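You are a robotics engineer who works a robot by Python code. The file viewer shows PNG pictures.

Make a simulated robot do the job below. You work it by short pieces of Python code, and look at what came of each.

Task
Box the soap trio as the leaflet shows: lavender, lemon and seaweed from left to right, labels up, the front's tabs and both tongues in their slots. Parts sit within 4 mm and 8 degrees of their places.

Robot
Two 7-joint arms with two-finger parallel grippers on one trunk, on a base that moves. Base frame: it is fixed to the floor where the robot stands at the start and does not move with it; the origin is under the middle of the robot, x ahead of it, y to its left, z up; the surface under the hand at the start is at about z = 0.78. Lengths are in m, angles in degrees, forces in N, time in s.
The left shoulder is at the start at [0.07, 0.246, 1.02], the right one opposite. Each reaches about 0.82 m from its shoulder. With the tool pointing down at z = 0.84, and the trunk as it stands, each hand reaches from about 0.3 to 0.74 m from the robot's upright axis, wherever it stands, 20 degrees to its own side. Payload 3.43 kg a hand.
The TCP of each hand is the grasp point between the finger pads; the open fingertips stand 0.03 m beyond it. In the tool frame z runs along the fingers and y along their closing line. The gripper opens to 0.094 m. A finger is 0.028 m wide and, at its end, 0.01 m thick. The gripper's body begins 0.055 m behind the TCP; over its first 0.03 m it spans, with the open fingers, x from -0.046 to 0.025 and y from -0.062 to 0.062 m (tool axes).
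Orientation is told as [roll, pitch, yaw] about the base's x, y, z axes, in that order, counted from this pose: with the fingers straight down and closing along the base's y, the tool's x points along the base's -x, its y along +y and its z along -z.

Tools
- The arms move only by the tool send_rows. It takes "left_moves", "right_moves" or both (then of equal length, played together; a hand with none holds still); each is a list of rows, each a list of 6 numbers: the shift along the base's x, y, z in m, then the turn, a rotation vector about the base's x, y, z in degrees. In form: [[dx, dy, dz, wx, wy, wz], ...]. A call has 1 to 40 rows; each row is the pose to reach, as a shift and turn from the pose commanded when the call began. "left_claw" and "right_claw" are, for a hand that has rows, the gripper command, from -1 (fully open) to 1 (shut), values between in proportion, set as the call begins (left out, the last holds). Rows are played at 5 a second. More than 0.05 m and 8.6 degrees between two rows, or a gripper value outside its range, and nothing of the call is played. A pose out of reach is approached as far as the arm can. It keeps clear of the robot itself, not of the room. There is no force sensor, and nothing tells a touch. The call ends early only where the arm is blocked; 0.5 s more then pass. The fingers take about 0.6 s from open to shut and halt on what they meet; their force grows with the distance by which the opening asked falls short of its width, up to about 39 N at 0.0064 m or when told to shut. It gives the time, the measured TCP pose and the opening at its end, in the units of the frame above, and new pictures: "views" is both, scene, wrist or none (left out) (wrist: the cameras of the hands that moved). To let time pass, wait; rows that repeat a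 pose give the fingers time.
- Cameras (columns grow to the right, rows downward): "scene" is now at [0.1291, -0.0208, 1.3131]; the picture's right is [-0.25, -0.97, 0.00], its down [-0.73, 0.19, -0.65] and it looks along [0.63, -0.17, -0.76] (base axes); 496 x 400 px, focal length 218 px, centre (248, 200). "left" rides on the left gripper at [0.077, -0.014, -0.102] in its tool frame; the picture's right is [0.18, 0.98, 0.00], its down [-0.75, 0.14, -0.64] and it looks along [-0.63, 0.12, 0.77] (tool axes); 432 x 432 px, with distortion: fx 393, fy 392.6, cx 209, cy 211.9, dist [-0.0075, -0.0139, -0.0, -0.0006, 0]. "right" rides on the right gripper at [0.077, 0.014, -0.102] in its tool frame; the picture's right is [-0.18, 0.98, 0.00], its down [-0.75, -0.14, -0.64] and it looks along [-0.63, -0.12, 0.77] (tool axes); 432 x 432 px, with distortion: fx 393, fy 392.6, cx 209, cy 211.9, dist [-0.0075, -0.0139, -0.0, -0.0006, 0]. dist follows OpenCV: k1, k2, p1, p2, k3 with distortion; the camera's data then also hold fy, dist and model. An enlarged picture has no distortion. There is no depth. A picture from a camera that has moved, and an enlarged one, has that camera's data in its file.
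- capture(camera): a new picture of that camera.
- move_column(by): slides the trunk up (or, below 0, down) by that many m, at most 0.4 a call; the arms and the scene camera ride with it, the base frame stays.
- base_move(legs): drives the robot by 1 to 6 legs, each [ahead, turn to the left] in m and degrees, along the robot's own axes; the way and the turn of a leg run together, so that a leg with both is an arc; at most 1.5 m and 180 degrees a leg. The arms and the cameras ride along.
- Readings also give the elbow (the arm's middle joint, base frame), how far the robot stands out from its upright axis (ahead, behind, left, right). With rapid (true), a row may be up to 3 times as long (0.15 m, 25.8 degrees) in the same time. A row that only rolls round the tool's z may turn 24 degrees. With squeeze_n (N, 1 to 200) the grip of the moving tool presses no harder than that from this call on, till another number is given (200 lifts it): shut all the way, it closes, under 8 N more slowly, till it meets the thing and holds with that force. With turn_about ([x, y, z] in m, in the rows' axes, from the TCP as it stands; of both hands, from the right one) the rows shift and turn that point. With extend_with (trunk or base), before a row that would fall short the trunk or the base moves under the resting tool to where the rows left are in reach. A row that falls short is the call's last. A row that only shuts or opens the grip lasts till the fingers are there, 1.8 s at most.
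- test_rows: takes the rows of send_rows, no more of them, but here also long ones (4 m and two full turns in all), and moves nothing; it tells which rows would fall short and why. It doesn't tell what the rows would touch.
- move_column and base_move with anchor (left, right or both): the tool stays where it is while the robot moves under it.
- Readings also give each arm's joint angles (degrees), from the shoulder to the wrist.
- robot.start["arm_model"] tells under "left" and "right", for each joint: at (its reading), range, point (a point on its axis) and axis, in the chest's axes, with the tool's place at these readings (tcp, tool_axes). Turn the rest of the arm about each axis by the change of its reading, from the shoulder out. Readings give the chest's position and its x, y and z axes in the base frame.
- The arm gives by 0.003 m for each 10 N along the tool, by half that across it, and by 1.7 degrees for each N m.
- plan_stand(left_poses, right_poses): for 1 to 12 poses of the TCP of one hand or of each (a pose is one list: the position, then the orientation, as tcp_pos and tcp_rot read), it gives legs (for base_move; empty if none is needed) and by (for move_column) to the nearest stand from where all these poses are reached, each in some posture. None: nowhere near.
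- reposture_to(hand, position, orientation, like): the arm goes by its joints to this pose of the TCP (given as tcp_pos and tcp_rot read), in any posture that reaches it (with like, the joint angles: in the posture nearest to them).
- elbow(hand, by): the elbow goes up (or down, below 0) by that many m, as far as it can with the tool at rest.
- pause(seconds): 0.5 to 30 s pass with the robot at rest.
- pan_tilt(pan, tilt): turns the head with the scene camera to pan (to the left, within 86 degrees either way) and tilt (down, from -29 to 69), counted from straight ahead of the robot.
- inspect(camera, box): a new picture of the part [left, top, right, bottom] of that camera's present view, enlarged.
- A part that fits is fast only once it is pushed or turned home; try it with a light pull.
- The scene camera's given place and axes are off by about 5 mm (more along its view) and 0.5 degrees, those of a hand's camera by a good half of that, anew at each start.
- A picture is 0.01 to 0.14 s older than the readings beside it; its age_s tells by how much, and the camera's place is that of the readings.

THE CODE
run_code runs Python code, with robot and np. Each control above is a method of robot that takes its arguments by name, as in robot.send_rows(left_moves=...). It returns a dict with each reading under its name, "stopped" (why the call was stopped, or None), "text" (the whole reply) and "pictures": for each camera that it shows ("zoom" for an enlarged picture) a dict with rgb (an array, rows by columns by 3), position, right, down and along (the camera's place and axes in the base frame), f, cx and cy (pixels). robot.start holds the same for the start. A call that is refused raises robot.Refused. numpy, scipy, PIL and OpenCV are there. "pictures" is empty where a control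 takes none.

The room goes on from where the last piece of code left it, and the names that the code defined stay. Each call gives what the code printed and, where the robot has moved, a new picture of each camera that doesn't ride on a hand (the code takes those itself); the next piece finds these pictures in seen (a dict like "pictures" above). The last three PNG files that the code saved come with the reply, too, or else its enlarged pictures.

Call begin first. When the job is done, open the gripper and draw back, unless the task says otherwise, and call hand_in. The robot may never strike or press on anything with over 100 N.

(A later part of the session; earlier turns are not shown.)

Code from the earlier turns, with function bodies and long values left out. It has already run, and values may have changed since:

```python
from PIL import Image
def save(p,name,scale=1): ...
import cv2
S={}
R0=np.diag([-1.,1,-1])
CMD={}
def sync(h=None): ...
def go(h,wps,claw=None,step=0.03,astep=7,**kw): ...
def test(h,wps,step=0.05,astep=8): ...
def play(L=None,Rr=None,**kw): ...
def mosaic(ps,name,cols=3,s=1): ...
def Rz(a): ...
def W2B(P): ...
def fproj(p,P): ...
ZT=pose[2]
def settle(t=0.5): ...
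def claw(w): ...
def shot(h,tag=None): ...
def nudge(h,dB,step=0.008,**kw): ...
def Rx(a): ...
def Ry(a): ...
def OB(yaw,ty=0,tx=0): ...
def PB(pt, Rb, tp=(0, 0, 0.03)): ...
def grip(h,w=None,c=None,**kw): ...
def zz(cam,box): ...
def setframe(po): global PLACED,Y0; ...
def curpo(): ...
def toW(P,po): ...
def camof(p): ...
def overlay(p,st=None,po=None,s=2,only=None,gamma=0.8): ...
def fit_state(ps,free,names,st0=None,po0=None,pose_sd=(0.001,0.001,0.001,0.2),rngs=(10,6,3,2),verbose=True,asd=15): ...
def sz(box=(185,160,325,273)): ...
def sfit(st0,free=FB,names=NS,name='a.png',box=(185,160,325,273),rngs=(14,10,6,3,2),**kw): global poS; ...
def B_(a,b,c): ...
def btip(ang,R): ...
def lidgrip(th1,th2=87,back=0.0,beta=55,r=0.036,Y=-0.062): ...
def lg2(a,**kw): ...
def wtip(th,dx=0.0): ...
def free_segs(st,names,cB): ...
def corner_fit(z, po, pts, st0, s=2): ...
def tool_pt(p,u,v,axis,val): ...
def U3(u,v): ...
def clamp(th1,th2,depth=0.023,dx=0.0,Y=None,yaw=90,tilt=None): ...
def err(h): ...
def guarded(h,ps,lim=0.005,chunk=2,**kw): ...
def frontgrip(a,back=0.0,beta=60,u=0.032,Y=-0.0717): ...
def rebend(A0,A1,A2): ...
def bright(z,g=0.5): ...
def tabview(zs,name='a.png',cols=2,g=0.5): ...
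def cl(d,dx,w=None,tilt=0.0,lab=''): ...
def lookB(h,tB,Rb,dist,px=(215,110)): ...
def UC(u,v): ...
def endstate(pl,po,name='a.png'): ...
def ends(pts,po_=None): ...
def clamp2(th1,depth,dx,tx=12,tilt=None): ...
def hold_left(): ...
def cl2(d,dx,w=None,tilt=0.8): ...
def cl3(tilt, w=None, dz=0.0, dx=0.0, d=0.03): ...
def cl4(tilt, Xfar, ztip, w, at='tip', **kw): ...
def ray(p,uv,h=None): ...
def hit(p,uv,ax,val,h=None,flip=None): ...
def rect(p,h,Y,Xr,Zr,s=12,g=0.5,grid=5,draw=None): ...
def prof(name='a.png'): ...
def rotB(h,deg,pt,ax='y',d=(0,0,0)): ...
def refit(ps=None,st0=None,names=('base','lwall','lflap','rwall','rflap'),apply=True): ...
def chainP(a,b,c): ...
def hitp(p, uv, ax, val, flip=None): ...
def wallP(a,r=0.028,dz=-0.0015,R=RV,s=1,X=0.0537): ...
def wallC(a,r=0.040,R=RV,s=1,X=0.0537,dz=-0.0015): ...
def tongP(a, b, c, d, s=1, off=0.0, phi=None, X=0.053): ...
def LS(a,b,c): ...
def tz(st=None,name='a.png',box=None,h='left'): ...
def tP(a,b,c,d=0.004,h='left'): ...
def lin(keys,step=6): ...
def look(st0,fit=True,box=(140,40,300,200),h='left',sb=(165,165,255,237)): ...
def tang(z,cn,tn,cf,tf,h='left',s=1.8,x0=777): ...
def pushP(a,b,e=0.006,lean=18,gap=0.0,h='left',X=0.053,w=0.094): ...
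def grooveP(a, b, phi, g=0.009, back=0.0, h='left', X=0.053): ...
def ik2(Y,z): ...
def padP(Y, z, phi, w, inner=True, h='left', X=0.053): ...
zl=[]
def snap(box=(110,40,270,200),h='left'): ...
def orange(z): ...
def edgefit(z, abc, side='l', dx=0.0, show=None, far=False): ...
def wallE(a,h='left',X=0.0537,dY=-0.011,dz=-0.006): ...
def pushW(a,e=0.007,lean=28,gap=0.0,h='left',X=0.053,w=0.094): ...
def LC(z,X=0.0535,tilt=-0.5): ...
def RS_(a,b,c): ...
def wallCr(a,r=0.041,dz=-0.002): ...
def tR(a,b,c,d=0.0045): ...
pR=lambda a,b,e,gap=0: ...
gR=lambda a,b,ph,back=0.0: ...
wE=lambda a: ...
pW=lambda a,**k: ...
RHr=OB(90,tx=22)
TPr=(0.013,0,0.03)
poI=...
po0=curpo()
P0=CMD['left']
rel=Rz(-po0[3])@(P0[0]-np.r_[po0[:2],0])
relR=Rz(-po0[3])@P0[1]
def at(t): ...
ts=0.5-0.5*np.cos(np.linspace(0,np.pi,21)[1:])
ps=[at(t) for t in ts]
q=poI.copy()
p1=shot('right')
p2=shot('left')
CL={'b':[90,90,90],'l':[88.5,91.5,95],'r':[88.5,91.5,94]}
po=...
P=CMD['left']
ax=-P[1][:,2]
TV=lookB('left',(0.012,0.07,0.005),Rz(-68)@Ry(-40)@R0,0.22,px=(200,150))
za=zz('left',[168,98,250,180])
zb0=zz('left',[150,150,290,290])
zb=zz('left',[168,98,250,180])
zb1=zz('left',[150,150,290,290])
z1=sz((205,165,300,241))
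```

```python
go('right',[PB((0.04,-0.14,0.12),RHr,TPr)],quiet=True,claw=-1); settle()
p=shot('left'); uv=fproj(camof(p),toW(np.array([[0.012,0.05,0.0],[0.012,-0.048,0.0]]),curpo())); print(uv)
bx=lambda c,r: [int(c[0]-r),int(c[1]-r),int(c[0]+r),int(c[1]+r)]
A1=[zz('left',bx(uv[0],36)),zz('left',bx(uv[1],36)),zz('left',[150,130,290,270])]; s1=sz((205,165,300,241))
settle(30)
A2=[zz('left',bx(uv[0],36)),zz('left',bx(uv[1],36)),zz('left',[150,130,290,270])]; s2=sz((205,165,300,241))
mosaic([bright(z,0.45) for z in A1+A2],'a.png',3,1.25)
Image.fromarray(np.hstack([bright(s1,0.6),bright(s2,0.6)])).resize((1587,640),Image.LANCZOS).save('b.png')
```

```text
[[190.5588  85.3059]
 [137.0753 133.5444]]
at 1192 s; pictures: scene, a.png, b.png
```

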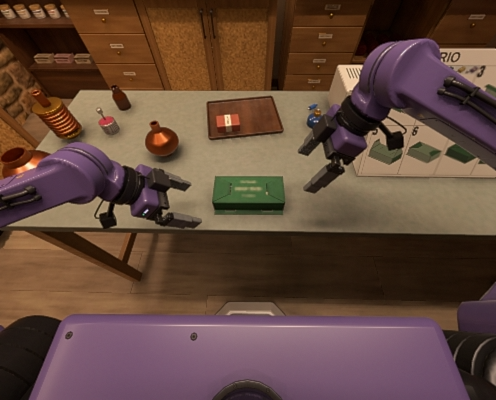

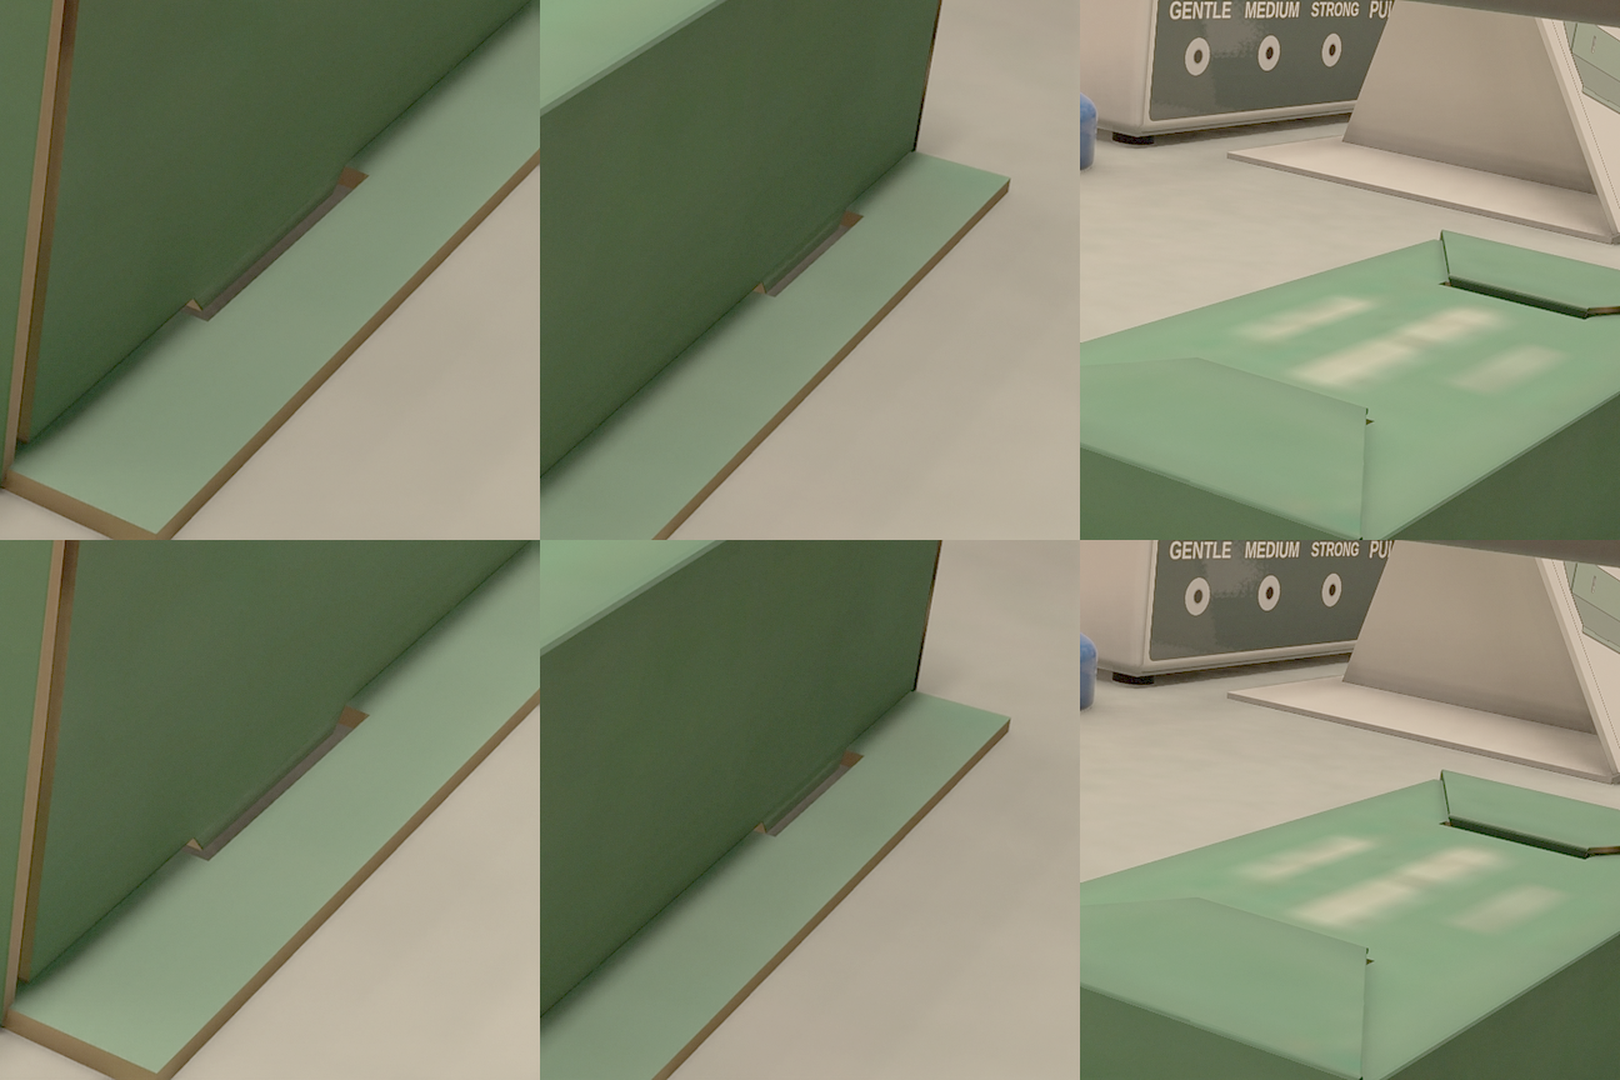

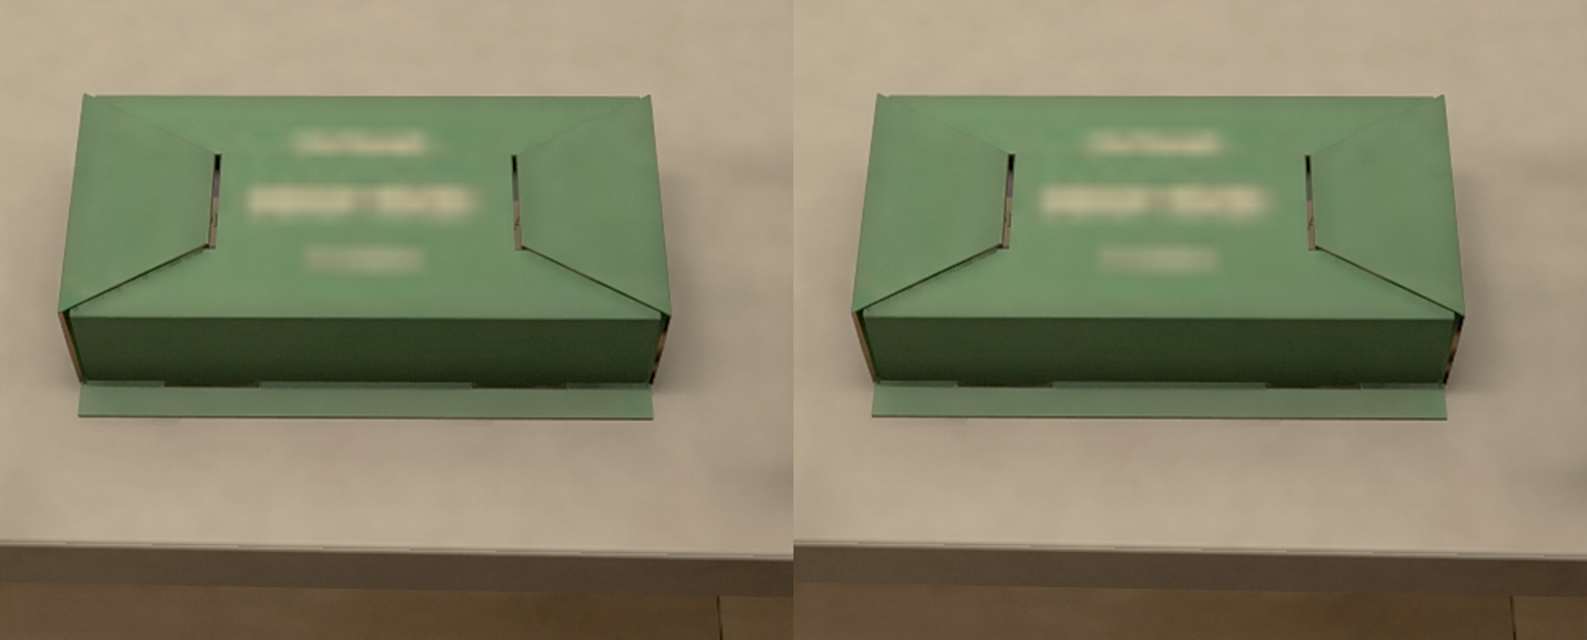

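```python
z=A2[0]; H=lambda uv,ax,v: hit(z,uv,ax,v,'left',1.25)
s1_=H((208,321),2,0); s2_=H((369,175),2,0); lip=H((157,533),2,0); print('slot',s1_,s2_,'lip',lip)
dY=(s1_[1]-63+s2_[1]-33)/2; dX=(s1_[0]+s2_[0])/2-9.8; print(dX,dY)
for n,uv,Y in (('tab near',(203,310),60),('tab far',(335,187),36),('shoulder',(194,299),61),('front foot',(30,441),86.7)):
    print(n,H(uv,1,(Y+dY)/1000)-[dX,dY,0])
zbig=zz('left',bx((uv:=fproj(camof(p),toW(np.array([[0.012,0.06,0.0]]),curpo()))[0]),18)); mosaic([bright(zbig,0.4)],'a.png',1,2)
```

```text
slot [11.8 60.2  0. ] [11.9 30.1  0. ] lip [ 1.9 86.6  0. ]
2.0500000000000007 -2.849999999999998
tab near [11.75 60.05 -1.2 ]
tab far [11.55 36.05 -0.5 ]
shoulder [12.15 61.05  0.  ]
front foot [11.85 86.75  0.7 ]
at 1192 s; pictures: a.png
```

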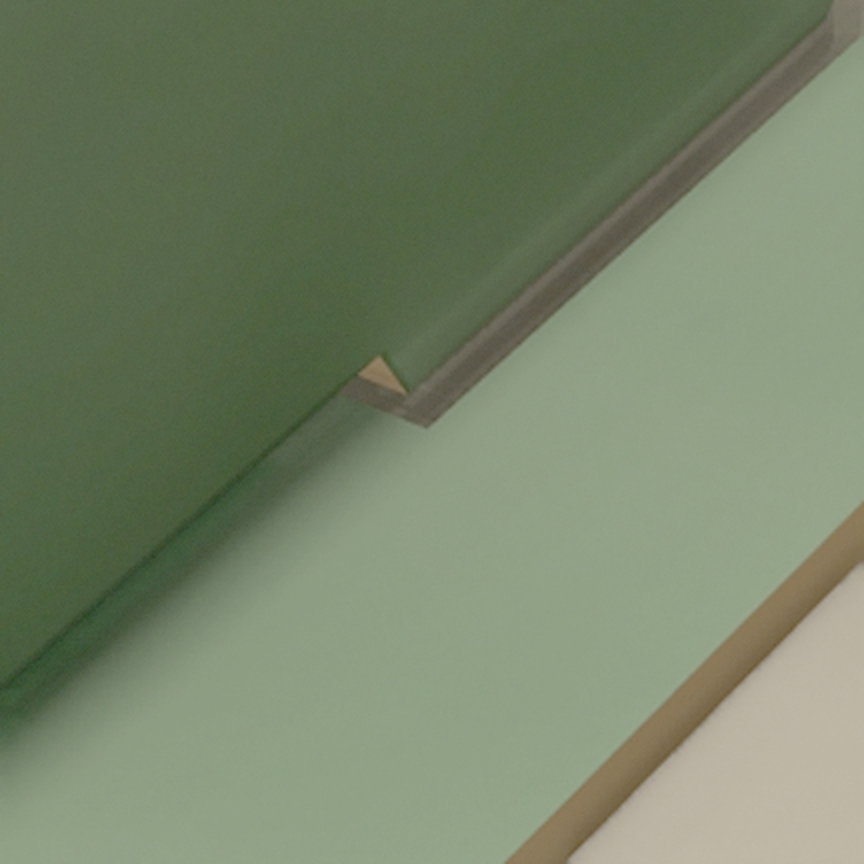

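```python
sync('left'); go('left',[PB((0.03,0.15,0.13),OB(-45,tx=-15))],quiet=True)
def slotview(h,s,roll,dist=0.175):
    V=lookB(h,(0.053,s*0.047,0.04),OB(0,tx=s*roll),dist,px=(209,110)); go(h,[V],quiet=True); settle()
    p=shot(h); uv=fproj(camof(p),toW(np.array([[0.053,s*0.047,0.04]]),curpo()))[0]; z=zz(h,bx(uv,36)); z['h']=h
    o=W2B(np.array(camof(z)['position']))-[0,0,ZT]; print('cam',np.round(o*1000,1),'view angle %.1f'%np.degrees(np.arctan2(s*(s*0.047-o[1]),o[2]-0.04))); return p,z
vs=[slotview('left',1,r) for r in (10,20)]
mosaic([bright(vs[0][1],0.4),bright(vs[1][1],0.4)],'a.png',2,1.8)
```

```text
cam [-16.    2.8 192.2] view angle 16.2
cam [-16.5 -22.2 183.6] view angle 25.7
at 1198 s; pictures: scene, a.png
```

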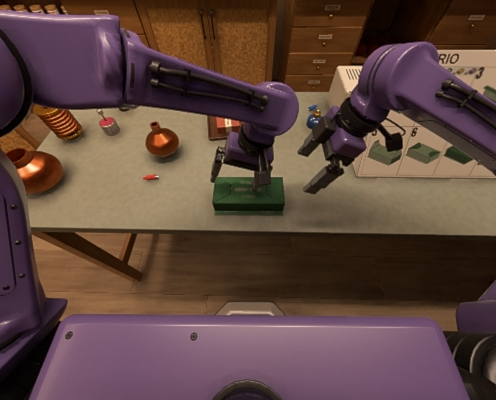

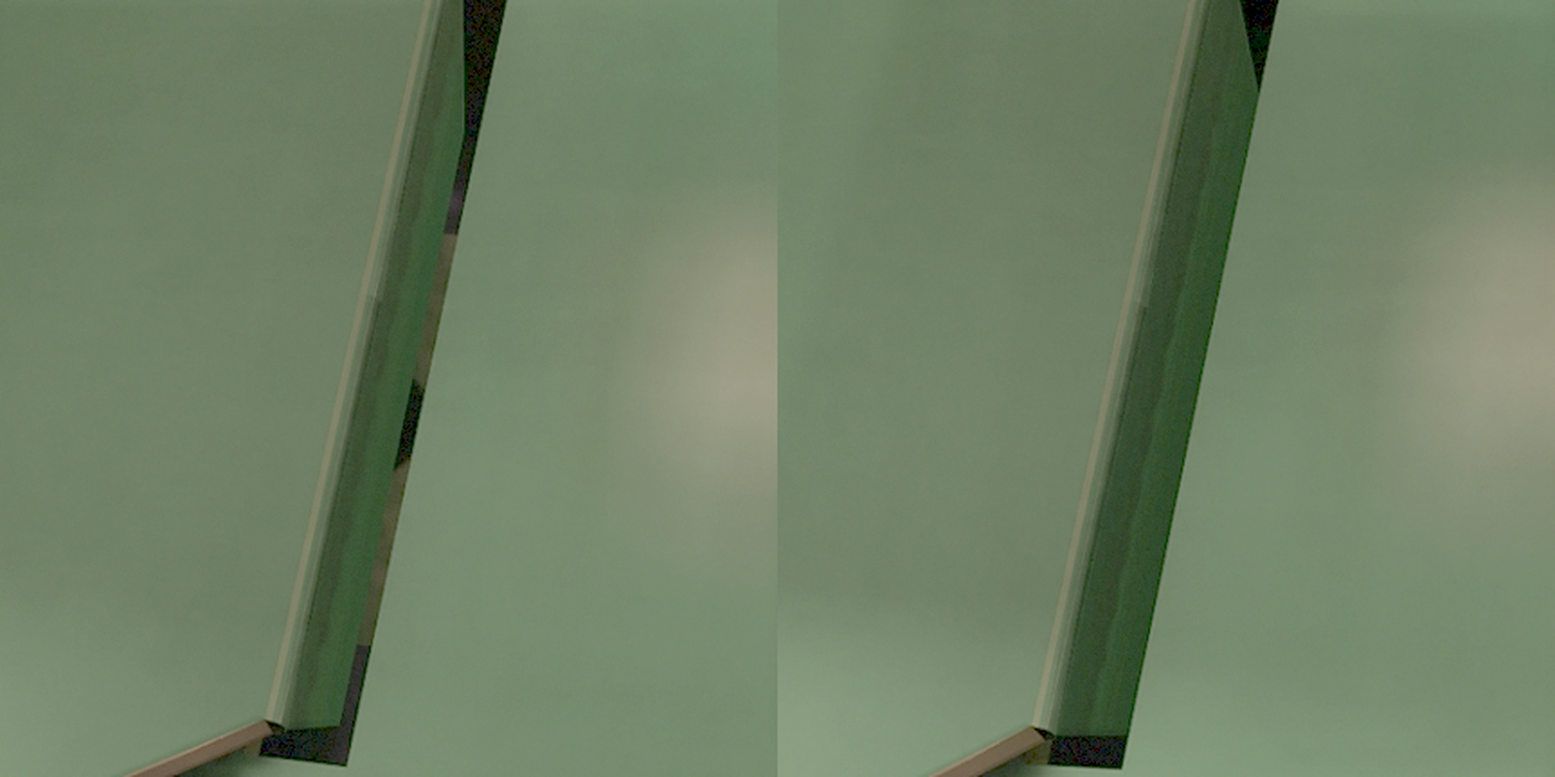

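```python
z=vs[0][1]
for r_,t_ in (((284,731),(339,725)),((376,300),(429,300))):
    a=hit(z,r_,2,0.04075,'left',1.8); b=hit(z,t_,2,0.0304,'left',1.8); print(a,b,'hook %.1f'%np.degrees(np.arctan2(b[1]-a[1],10.35)))
print('slot inner',hit(z,(347,766),2,0.03975,'left',1.8))
go('right',[PB((0.04,-0.22,0.16),RHr,TPr)],quiet=True)
vr=slotview('left',-1,21)
mosaic([bright(vr[1],0.4)],'a.png',1,1.8)
```

```text
[38.6 47.5 40.8] [42.9 48.4 30.4] hook 5.0
[56.  47.6 40.8] [61.1 48.4 30.4] hook 4.4
slot inner [38.  45.2 39.8]
cam [-16.8  -6.3 192.2] view angle 15.0
at 1202 s; pictures: scene, a.png
```

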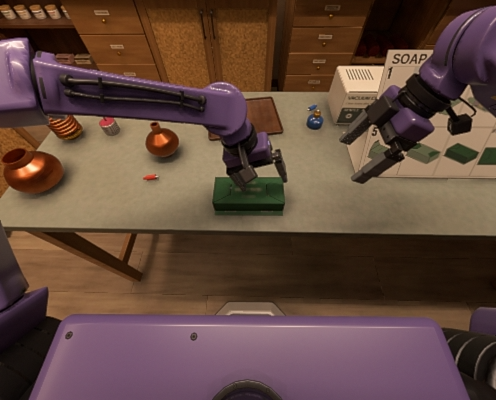

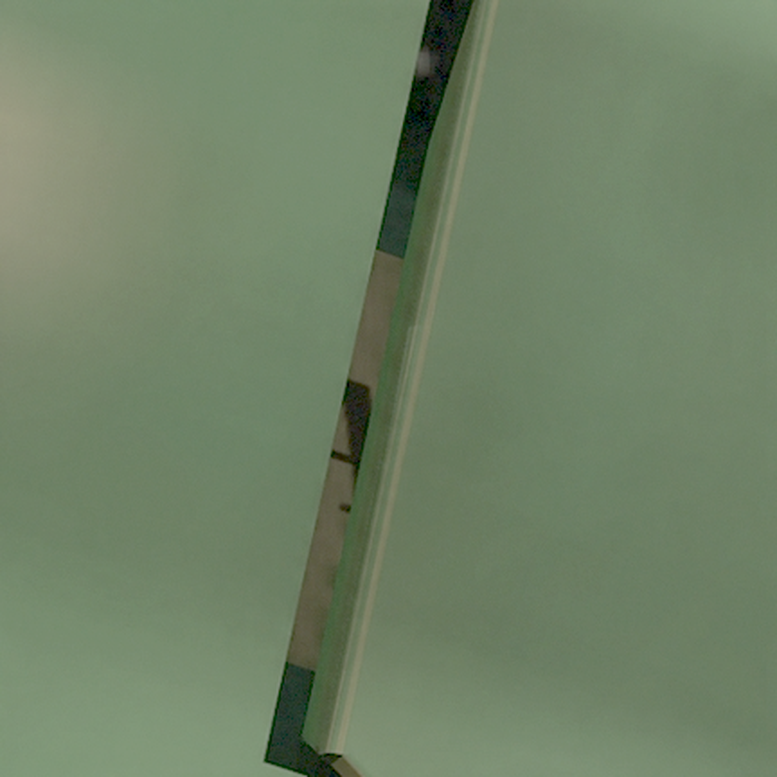

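```python
z=vr[1]
for r_,t_ in (((322,755),(302,737)),):
    a=hit(z,r_,2,0.04075,'left',1.8); b=hit(z,t_,2,0.0304,'left',1.8); print(a,b,'hook %.1f'%np.degrees(np.arctan2(a[1]-b[1],10.35)))
vrs=[slotview('left',-1,r) for r in (27,16,12)]
mosaic([bright(v[1],0.4) for v in vrs],'a.png',3,1.25)
```

```text
[ 37.9 -47.3  40.8] [ 42.  -49.2  30.4] hook 10.4
cam [-18.5   7.5 188.3] view angle 20.2
cam [-15.6 -19.2 193.6] view angle 10.3
cam [-16.6 -30.4 196.3] view angle 6.1
at 1206 s; pictures: scene, a.png
```

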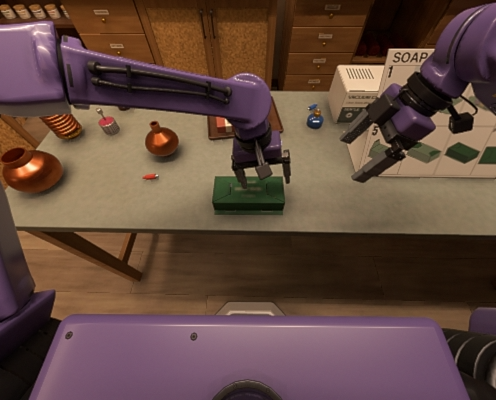

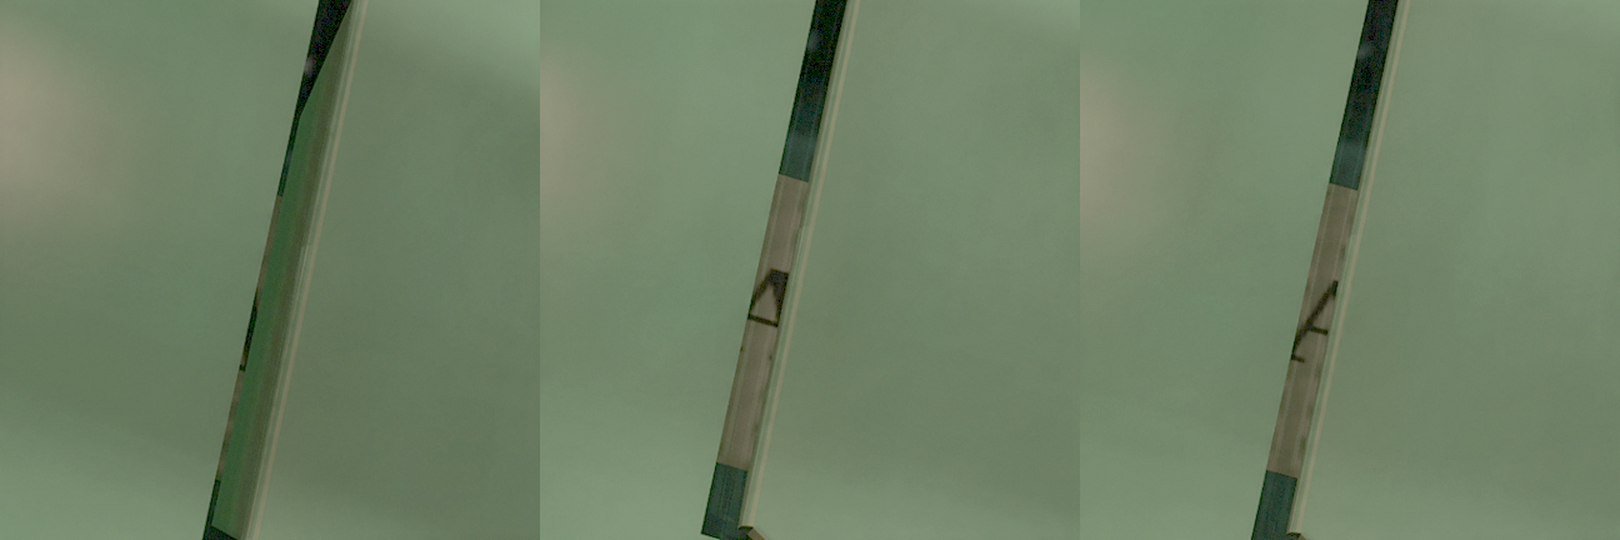

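```python
def viewang(z,uv,flip,s):
    uv=(z['rgb'].shape[1]-0.5-uv[0]/flip,z['rgb'].shape[0]-0.5-uv[1]/flip); o,d=ray(z,uv,z['h']); return np.array([s*o[1],o[2]]),np.arctan2(-d[2],-s*d[1])
def tdir(z,root,tip,abc,s,flip=1.8,x0=0):
    o,_=viewang(z,(0,0),flip,s); ar=np.mean([viewang(z,(u-x0,v),flip,s)[1] for u,v in root]); at_=np.mean([viewang(z,(u-x0,v),flip,s)[1] for u,v in tip])
    C=chainP(*abc)[0][2]; D=np.linalg.norm(o-C); t=np.radians(sum(abc)); R=o-D*np.array([np.cos(ar),np.sin(ar)])
    f=lambda t: np.arctan2(*(o-R-0.0104*np.array([np.cos(t),np.sin(t)]))[::-1])-at_
    from scipy.optimize import brentq
    t=np.degrees(brentq(f,t-0.45,t+0.45)); print('view %.1f t %.1f C %.1f  root off %.1f mm'%(np.degrees(ar),t,t-abc[0]-abc[1],1000*np.linalg.norm(R-C)))
for i,z in enumerate(zl): print(i,z['h'],np.round((W2B(np.array(z['position']))-[0,0,ZT])*1000),round(z['f']),end=' | ')
po_now=curpo()
```

```text
0 left [-25. 155. 168.] 1057 | 1 left [-24. 154. 161.] 1057 | 2 left [-25. 154. 157.] 1057 | 3 left [-27. 151. 160.] 1057 | 4 left [-26. 147. 162.] 1057 | 5 left [-26. 147. 165.] 1057 | 6 left [-26. 147. 165.] 1057 | 7 left [-27. 143. 178.] 845 | 8 left [-34.  83. 150.] 1057 | 9 left [-34.  83. 150.] 1057 | 10 left [-31. 101. 108.] 1057 | 11 left [-22. 173. 193.] 1053 | 12 left [-21. 170. 237.] 1050 | 13 left [ -9. 264. 147.] 1057 | 14 left [-15. 210. 162.] 1057 | 15 left [-24. 149. 162.] 1057 | 16 left [-37. 163. 200.] 844 | 17 left [-26. 133. 173.] 843 | 18 left [-33.  84. 177.] 843 | 19 right [ -83. -250.  127.] 1057 | 20 right [ -83. -249.  126.] 1057 | 21 right [ -82. -249.  127.] 1057 | 22 right [ -63. -112.  141.] 1057 | 23 right [-56. -72. 109.] 1057 | 24 right [-56. -66. 107.] 1057 | 25 right [ -66. -140.  193.] 1054 | 26 right [-68. -93. 183.] 1126 | 27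 right [-57. -81. 133.] 1057 | 28 right [-54. -52. 131.] 1057 | 29 right [ -64. -141.  193.] 1054 | 30 right [ -65. -138.  238.] 1052 | 31 right [ -77. -214.  165.] 1057 | 32 right [ -70. -172.  165.] 1057 | 33 right [ -63. -119.  161.] 1057 | 34 right [ -59. -100.  172.] 844 | 35 right [-52. -50. 178.] 844 |
at 1206 s; pictures: none, as the robot has not moved
```

```python
p=shot('left'); sc=robot.capture(camera='scene')['pictures']['scene']
save(sc,'a.png',2)
Image.fromarray(overlay(p)).save('b.png')
ims=[cv2.resize(bright(zl[i],0.6)[::-1,::-1],(480,480)) for i in range(24,36)]
for i,im in enumerate(ims): cv2.putText(im,str(24+i),(5,25),0,0.9,(255,255,0),2)
Image.fromarray(np.vstack([np.hstack(ims[i:i+4]) for i in range(0,12,4)])).save('c.png')
```

```text
at 1206 s; pictures: a.png, b.png, c.png
```

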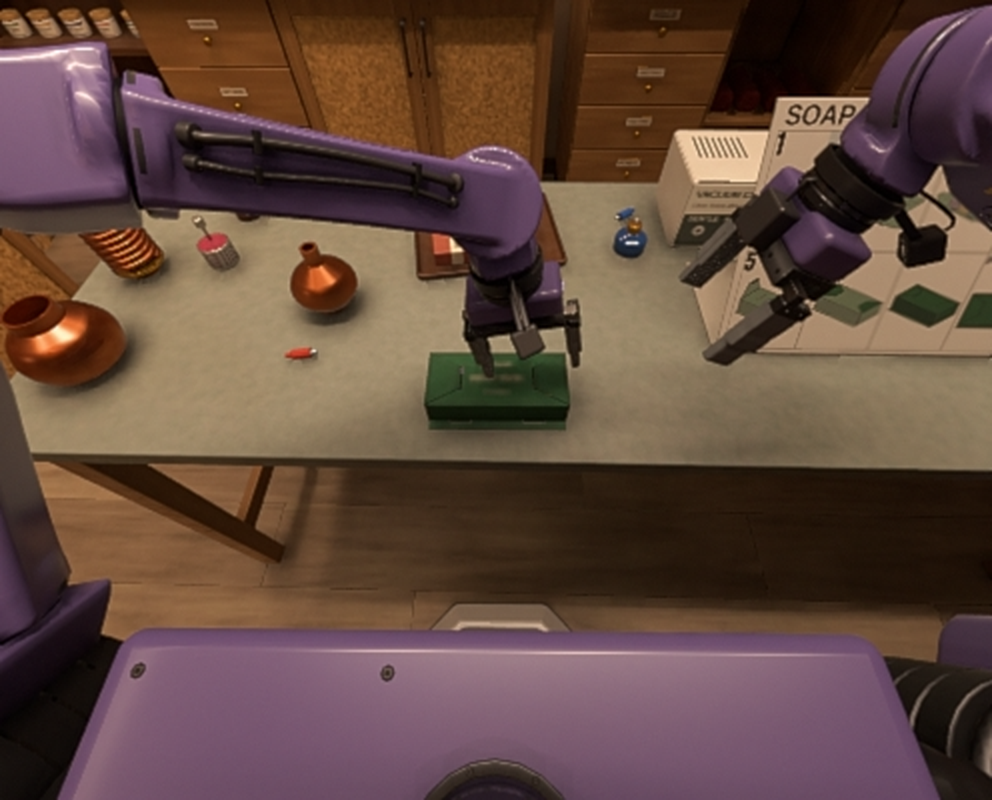

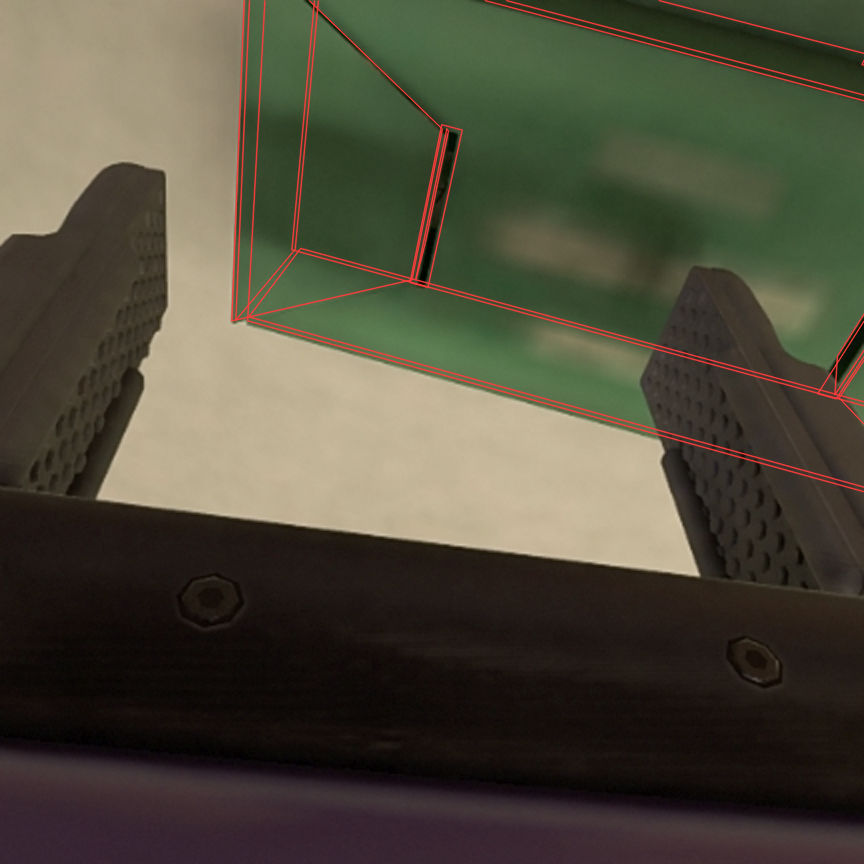

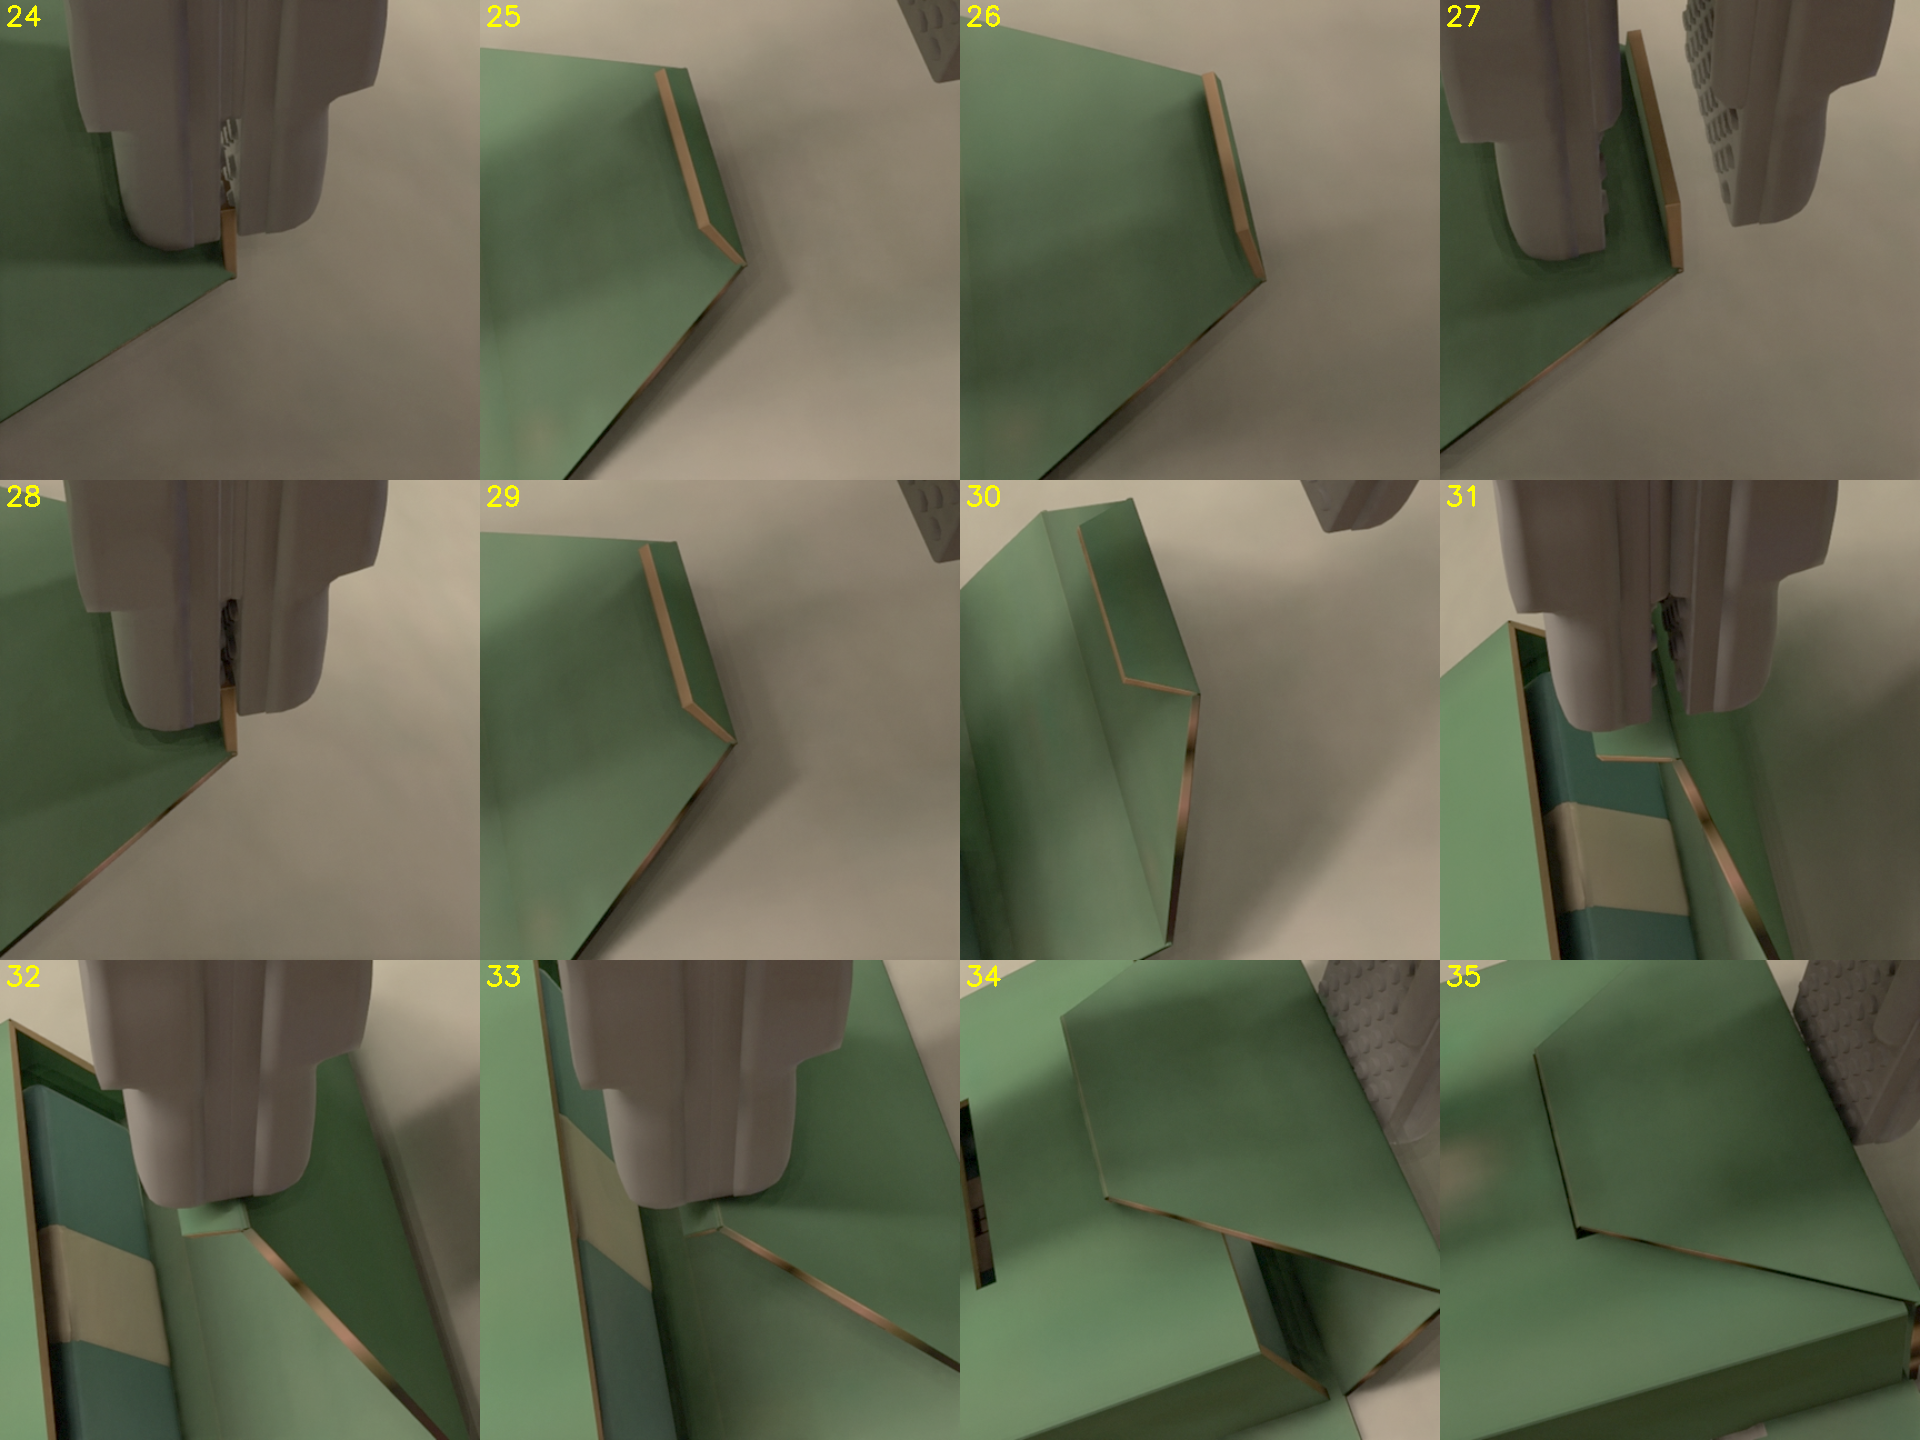

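```python
LHl=Rx(-22)@Rz(-90)@R0
LP=lambda z,Y=0.040: PB((0.0545,Y,z),LHl,TPr)
sync('left');sync('right')
up=(CMD['left'][0]+[0,0.03,0.05],CMD['left'][1])
print(test('left',[up,LP(0.10),LP(0.06)]) )
```

```text
every row is in reach
{'stopped': None, 'text': 'every row is in reach', 'every row is in reach': '', 'pictures': {}}
at 1206 s; pictures: scene
```

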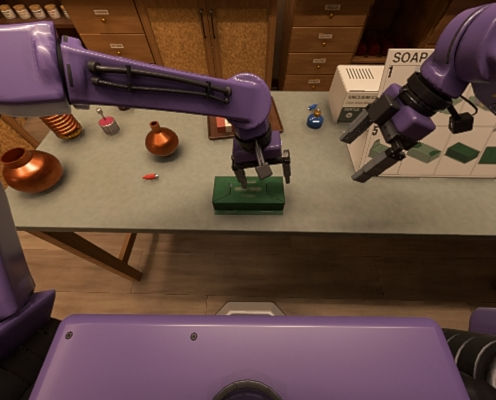

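```python
go('left',[up,LP(0.10),LP(0.06)],claw=claw(0.05),quiet=True); settle()
print('left err',err('left')*1000)
W0=0.056
hov=lambda z,w=W0: padP(0.0475-(w-0.043)/2-0.001,z,88,w,inner=True,h='right',X=0.054)
mid=PB((0.05,-0.16,0.12),OB(40,tx=8))
test('right',[mid,hov(0.09),hov(0.06)])
go('right',[mid,hov(0.09)],claw=claw(W0),quiet=True); settle()
p1=shot('right')
go('right',[hov(0.06)],quiet=True); settle()
p2=shot('right'); pl=shot('left')
print(S['right_joint angles'],S['left_joint angles'],S['right_width'],err('right')*1000)
mosaic([overlay(p1),overlay(p2),overlay(pl)],'a.png',3,0.75)
```

```text
left err [ 4.4983  2.1447 -1.2481]
every row is in reach
[110.0, 34.6, 81.1, 110.4, -41.2, -102.7, 106.5] [116.0, 40.8, 72.2, 113.3, -42.6, -72.9, -4.5] 0.0564 [-2.3755 -0.4351  1.1333]
at 1215 s; pictures: scene, a.png
```

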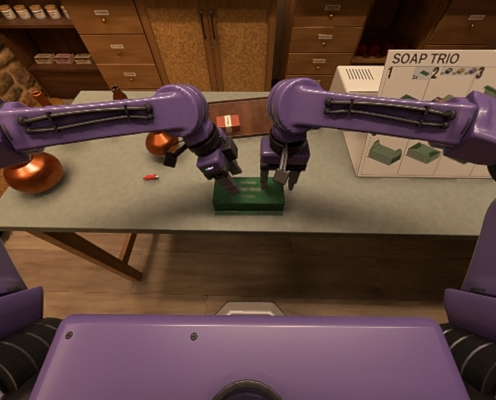

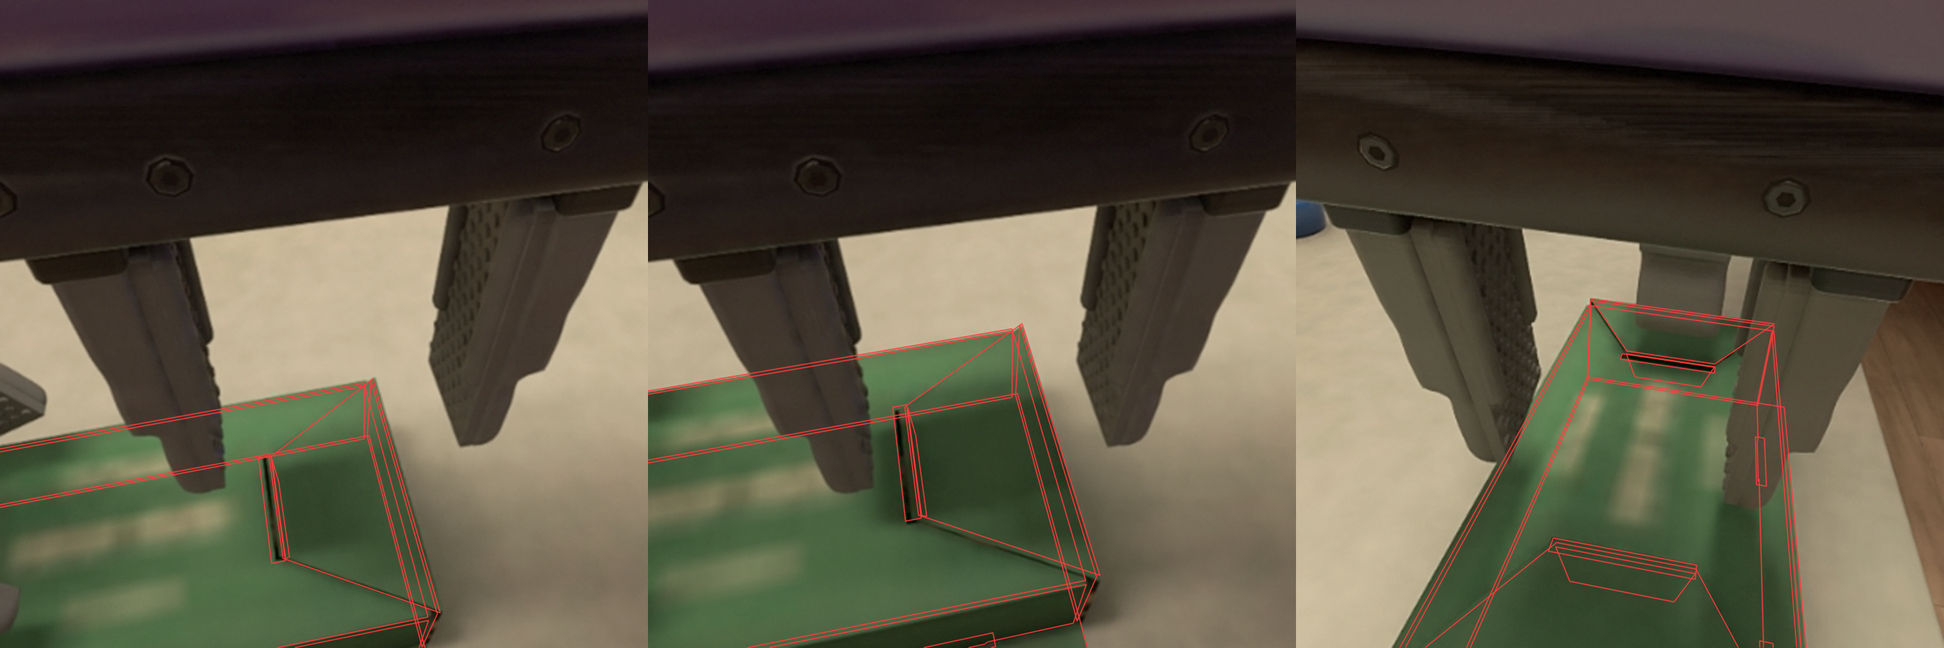

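```python
play(L=[CMD['left']],Rr=[CMD['right']],quiet=True); settle(1.0)
print('err',np.round(err('left')*1000,1),np.round(err('right')*1000,1))
FB=(190,50,330,190)
z=snap(FB,'right'); z2=snap((80,10,220,150),'right')
mosaic([cv2.resize(bright(z2,0.55),(900,900),interpolation=cv2.INTER_CUBIC),cv2.resize(bright(z,0.55),(900,900),interpolation=cv2.INTER_CUBIC)],'a.png',2)
print(z['rgb'].shape)
```

```text
err [ 4.6  2.2 -1.1] [-2.4 -0.4  1.1]
(432, 432, 3)
at 1217 s; pictures: scene, a.png
```

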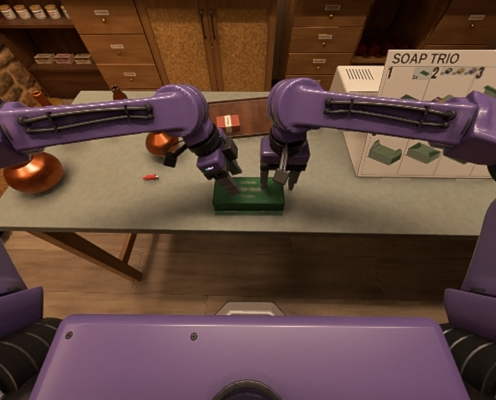

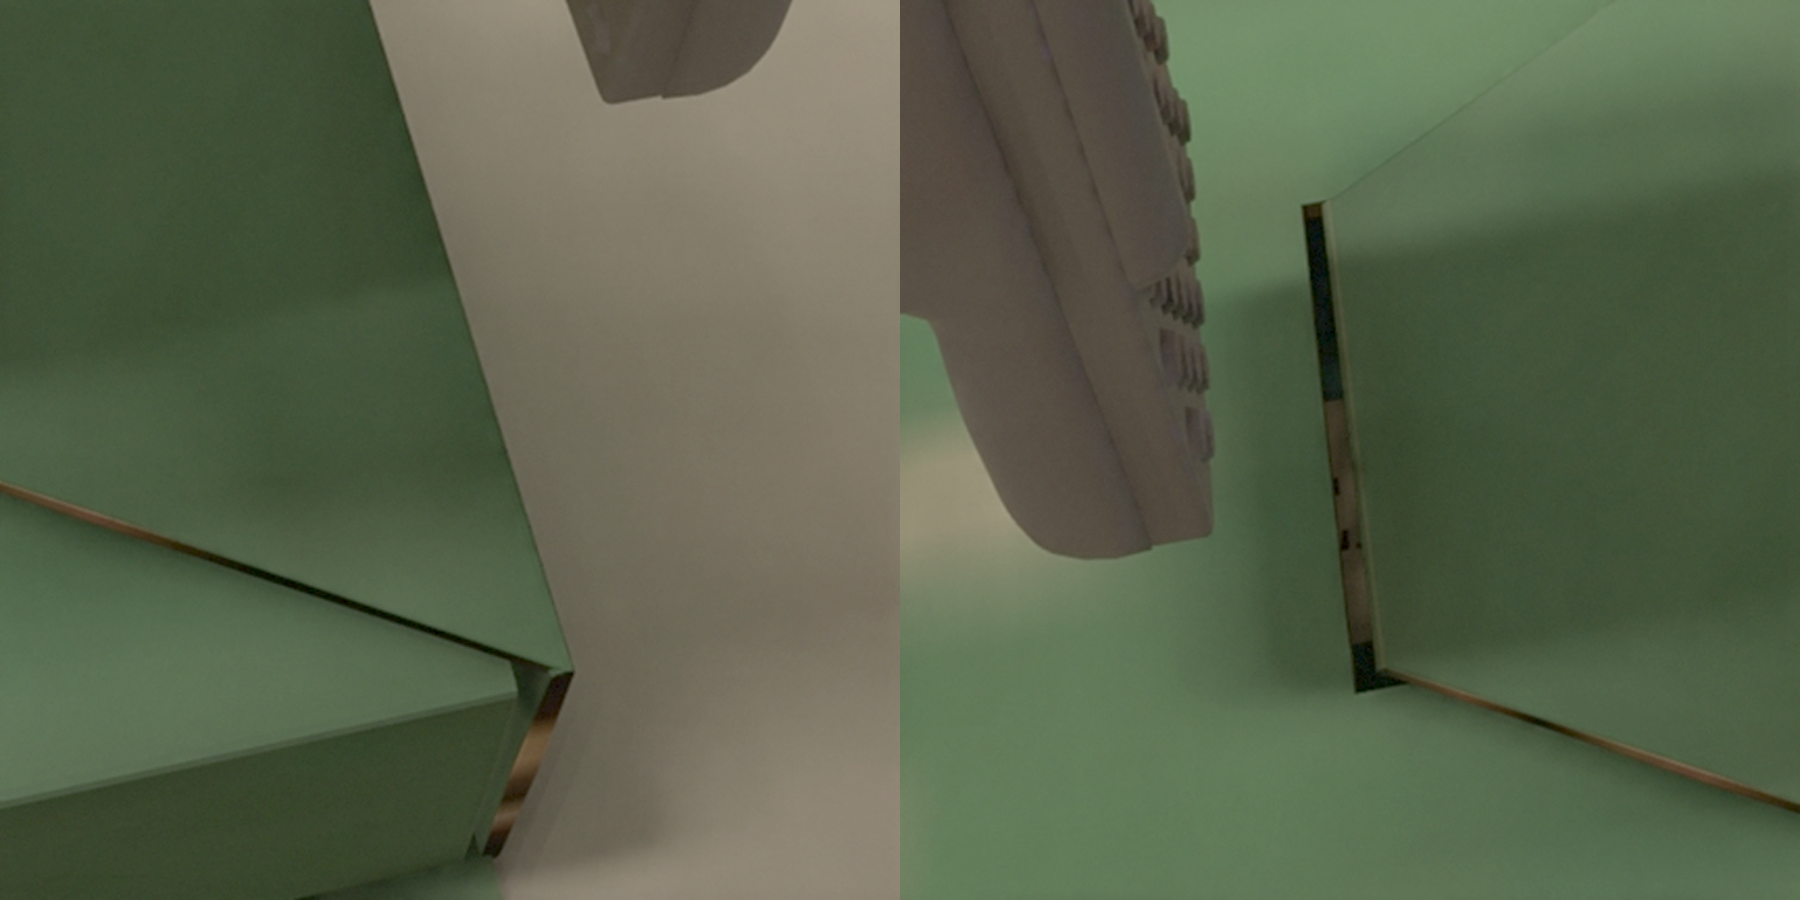

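```python
k=900/432
Hh=lambda zz_,uv,ax,v: hit(zz_,uv,ax,v,'right',k)
print('slot in near',Hh(z2,(455,692),2,0.03975),'far',Hh(z2,(401,205),2,0.03975),'end',Hh(z2,(508,684),2,0.03975))
print('fold near',Hh(z2,(476,672),2,0.0406),'far',Hh(z2,(422,201),2,0.0406),' flap end near',Hh(z2,(487,667),2,0.04135),'far',Hh(z2,(432,200),2,0.04135))
print('wall outer near',Hh(z,(573,672),2,0.0406),'far',Hh(z,(371,2),2,0.0406),'lid end',Hh(z,(512,661),2,0.03975))
print('pad tip inner',Hh(z2,(313,536),0,0.054-0.0024-0.013),' outer',Hh(z,(605,103),0,0.054-0.0024-0.013))
print('tcp',W2B(np.array(S['right_tcp_pos']))*1000)
z34=zl[34]; Image.fromarray(cv2.resize(bright(z34,0.55)[::-1,::-1],(1296,1296),interpolation=cv2.INTER_CUBIC)).save('a.png')
```

```text
slot in near [ 11.9 -83.1  39.8] far [ 41.6 -88.2  39.7] end [ 11.7 -86.2  39.8]
fold near [ 12.5 -84.5  40.6] far [ 41.2 -89.4  40.6]  flap end near [ 12.4 -85.   41.3] far [ 40.8 -89.9  41.3]
wall outer near [ 34.4 -52.4  40.6] far [ 88.2 -44.6  40.6] lid end [ 36.2 -48.7  39.8]
pad tip inner [ 38.6 -83.5 -10.2]  outer [ 38.6 -59.8  94.3]
tcp [ 50.6245 -70.2999 870.8   ]
at 1217 s; pictures: a.png
```

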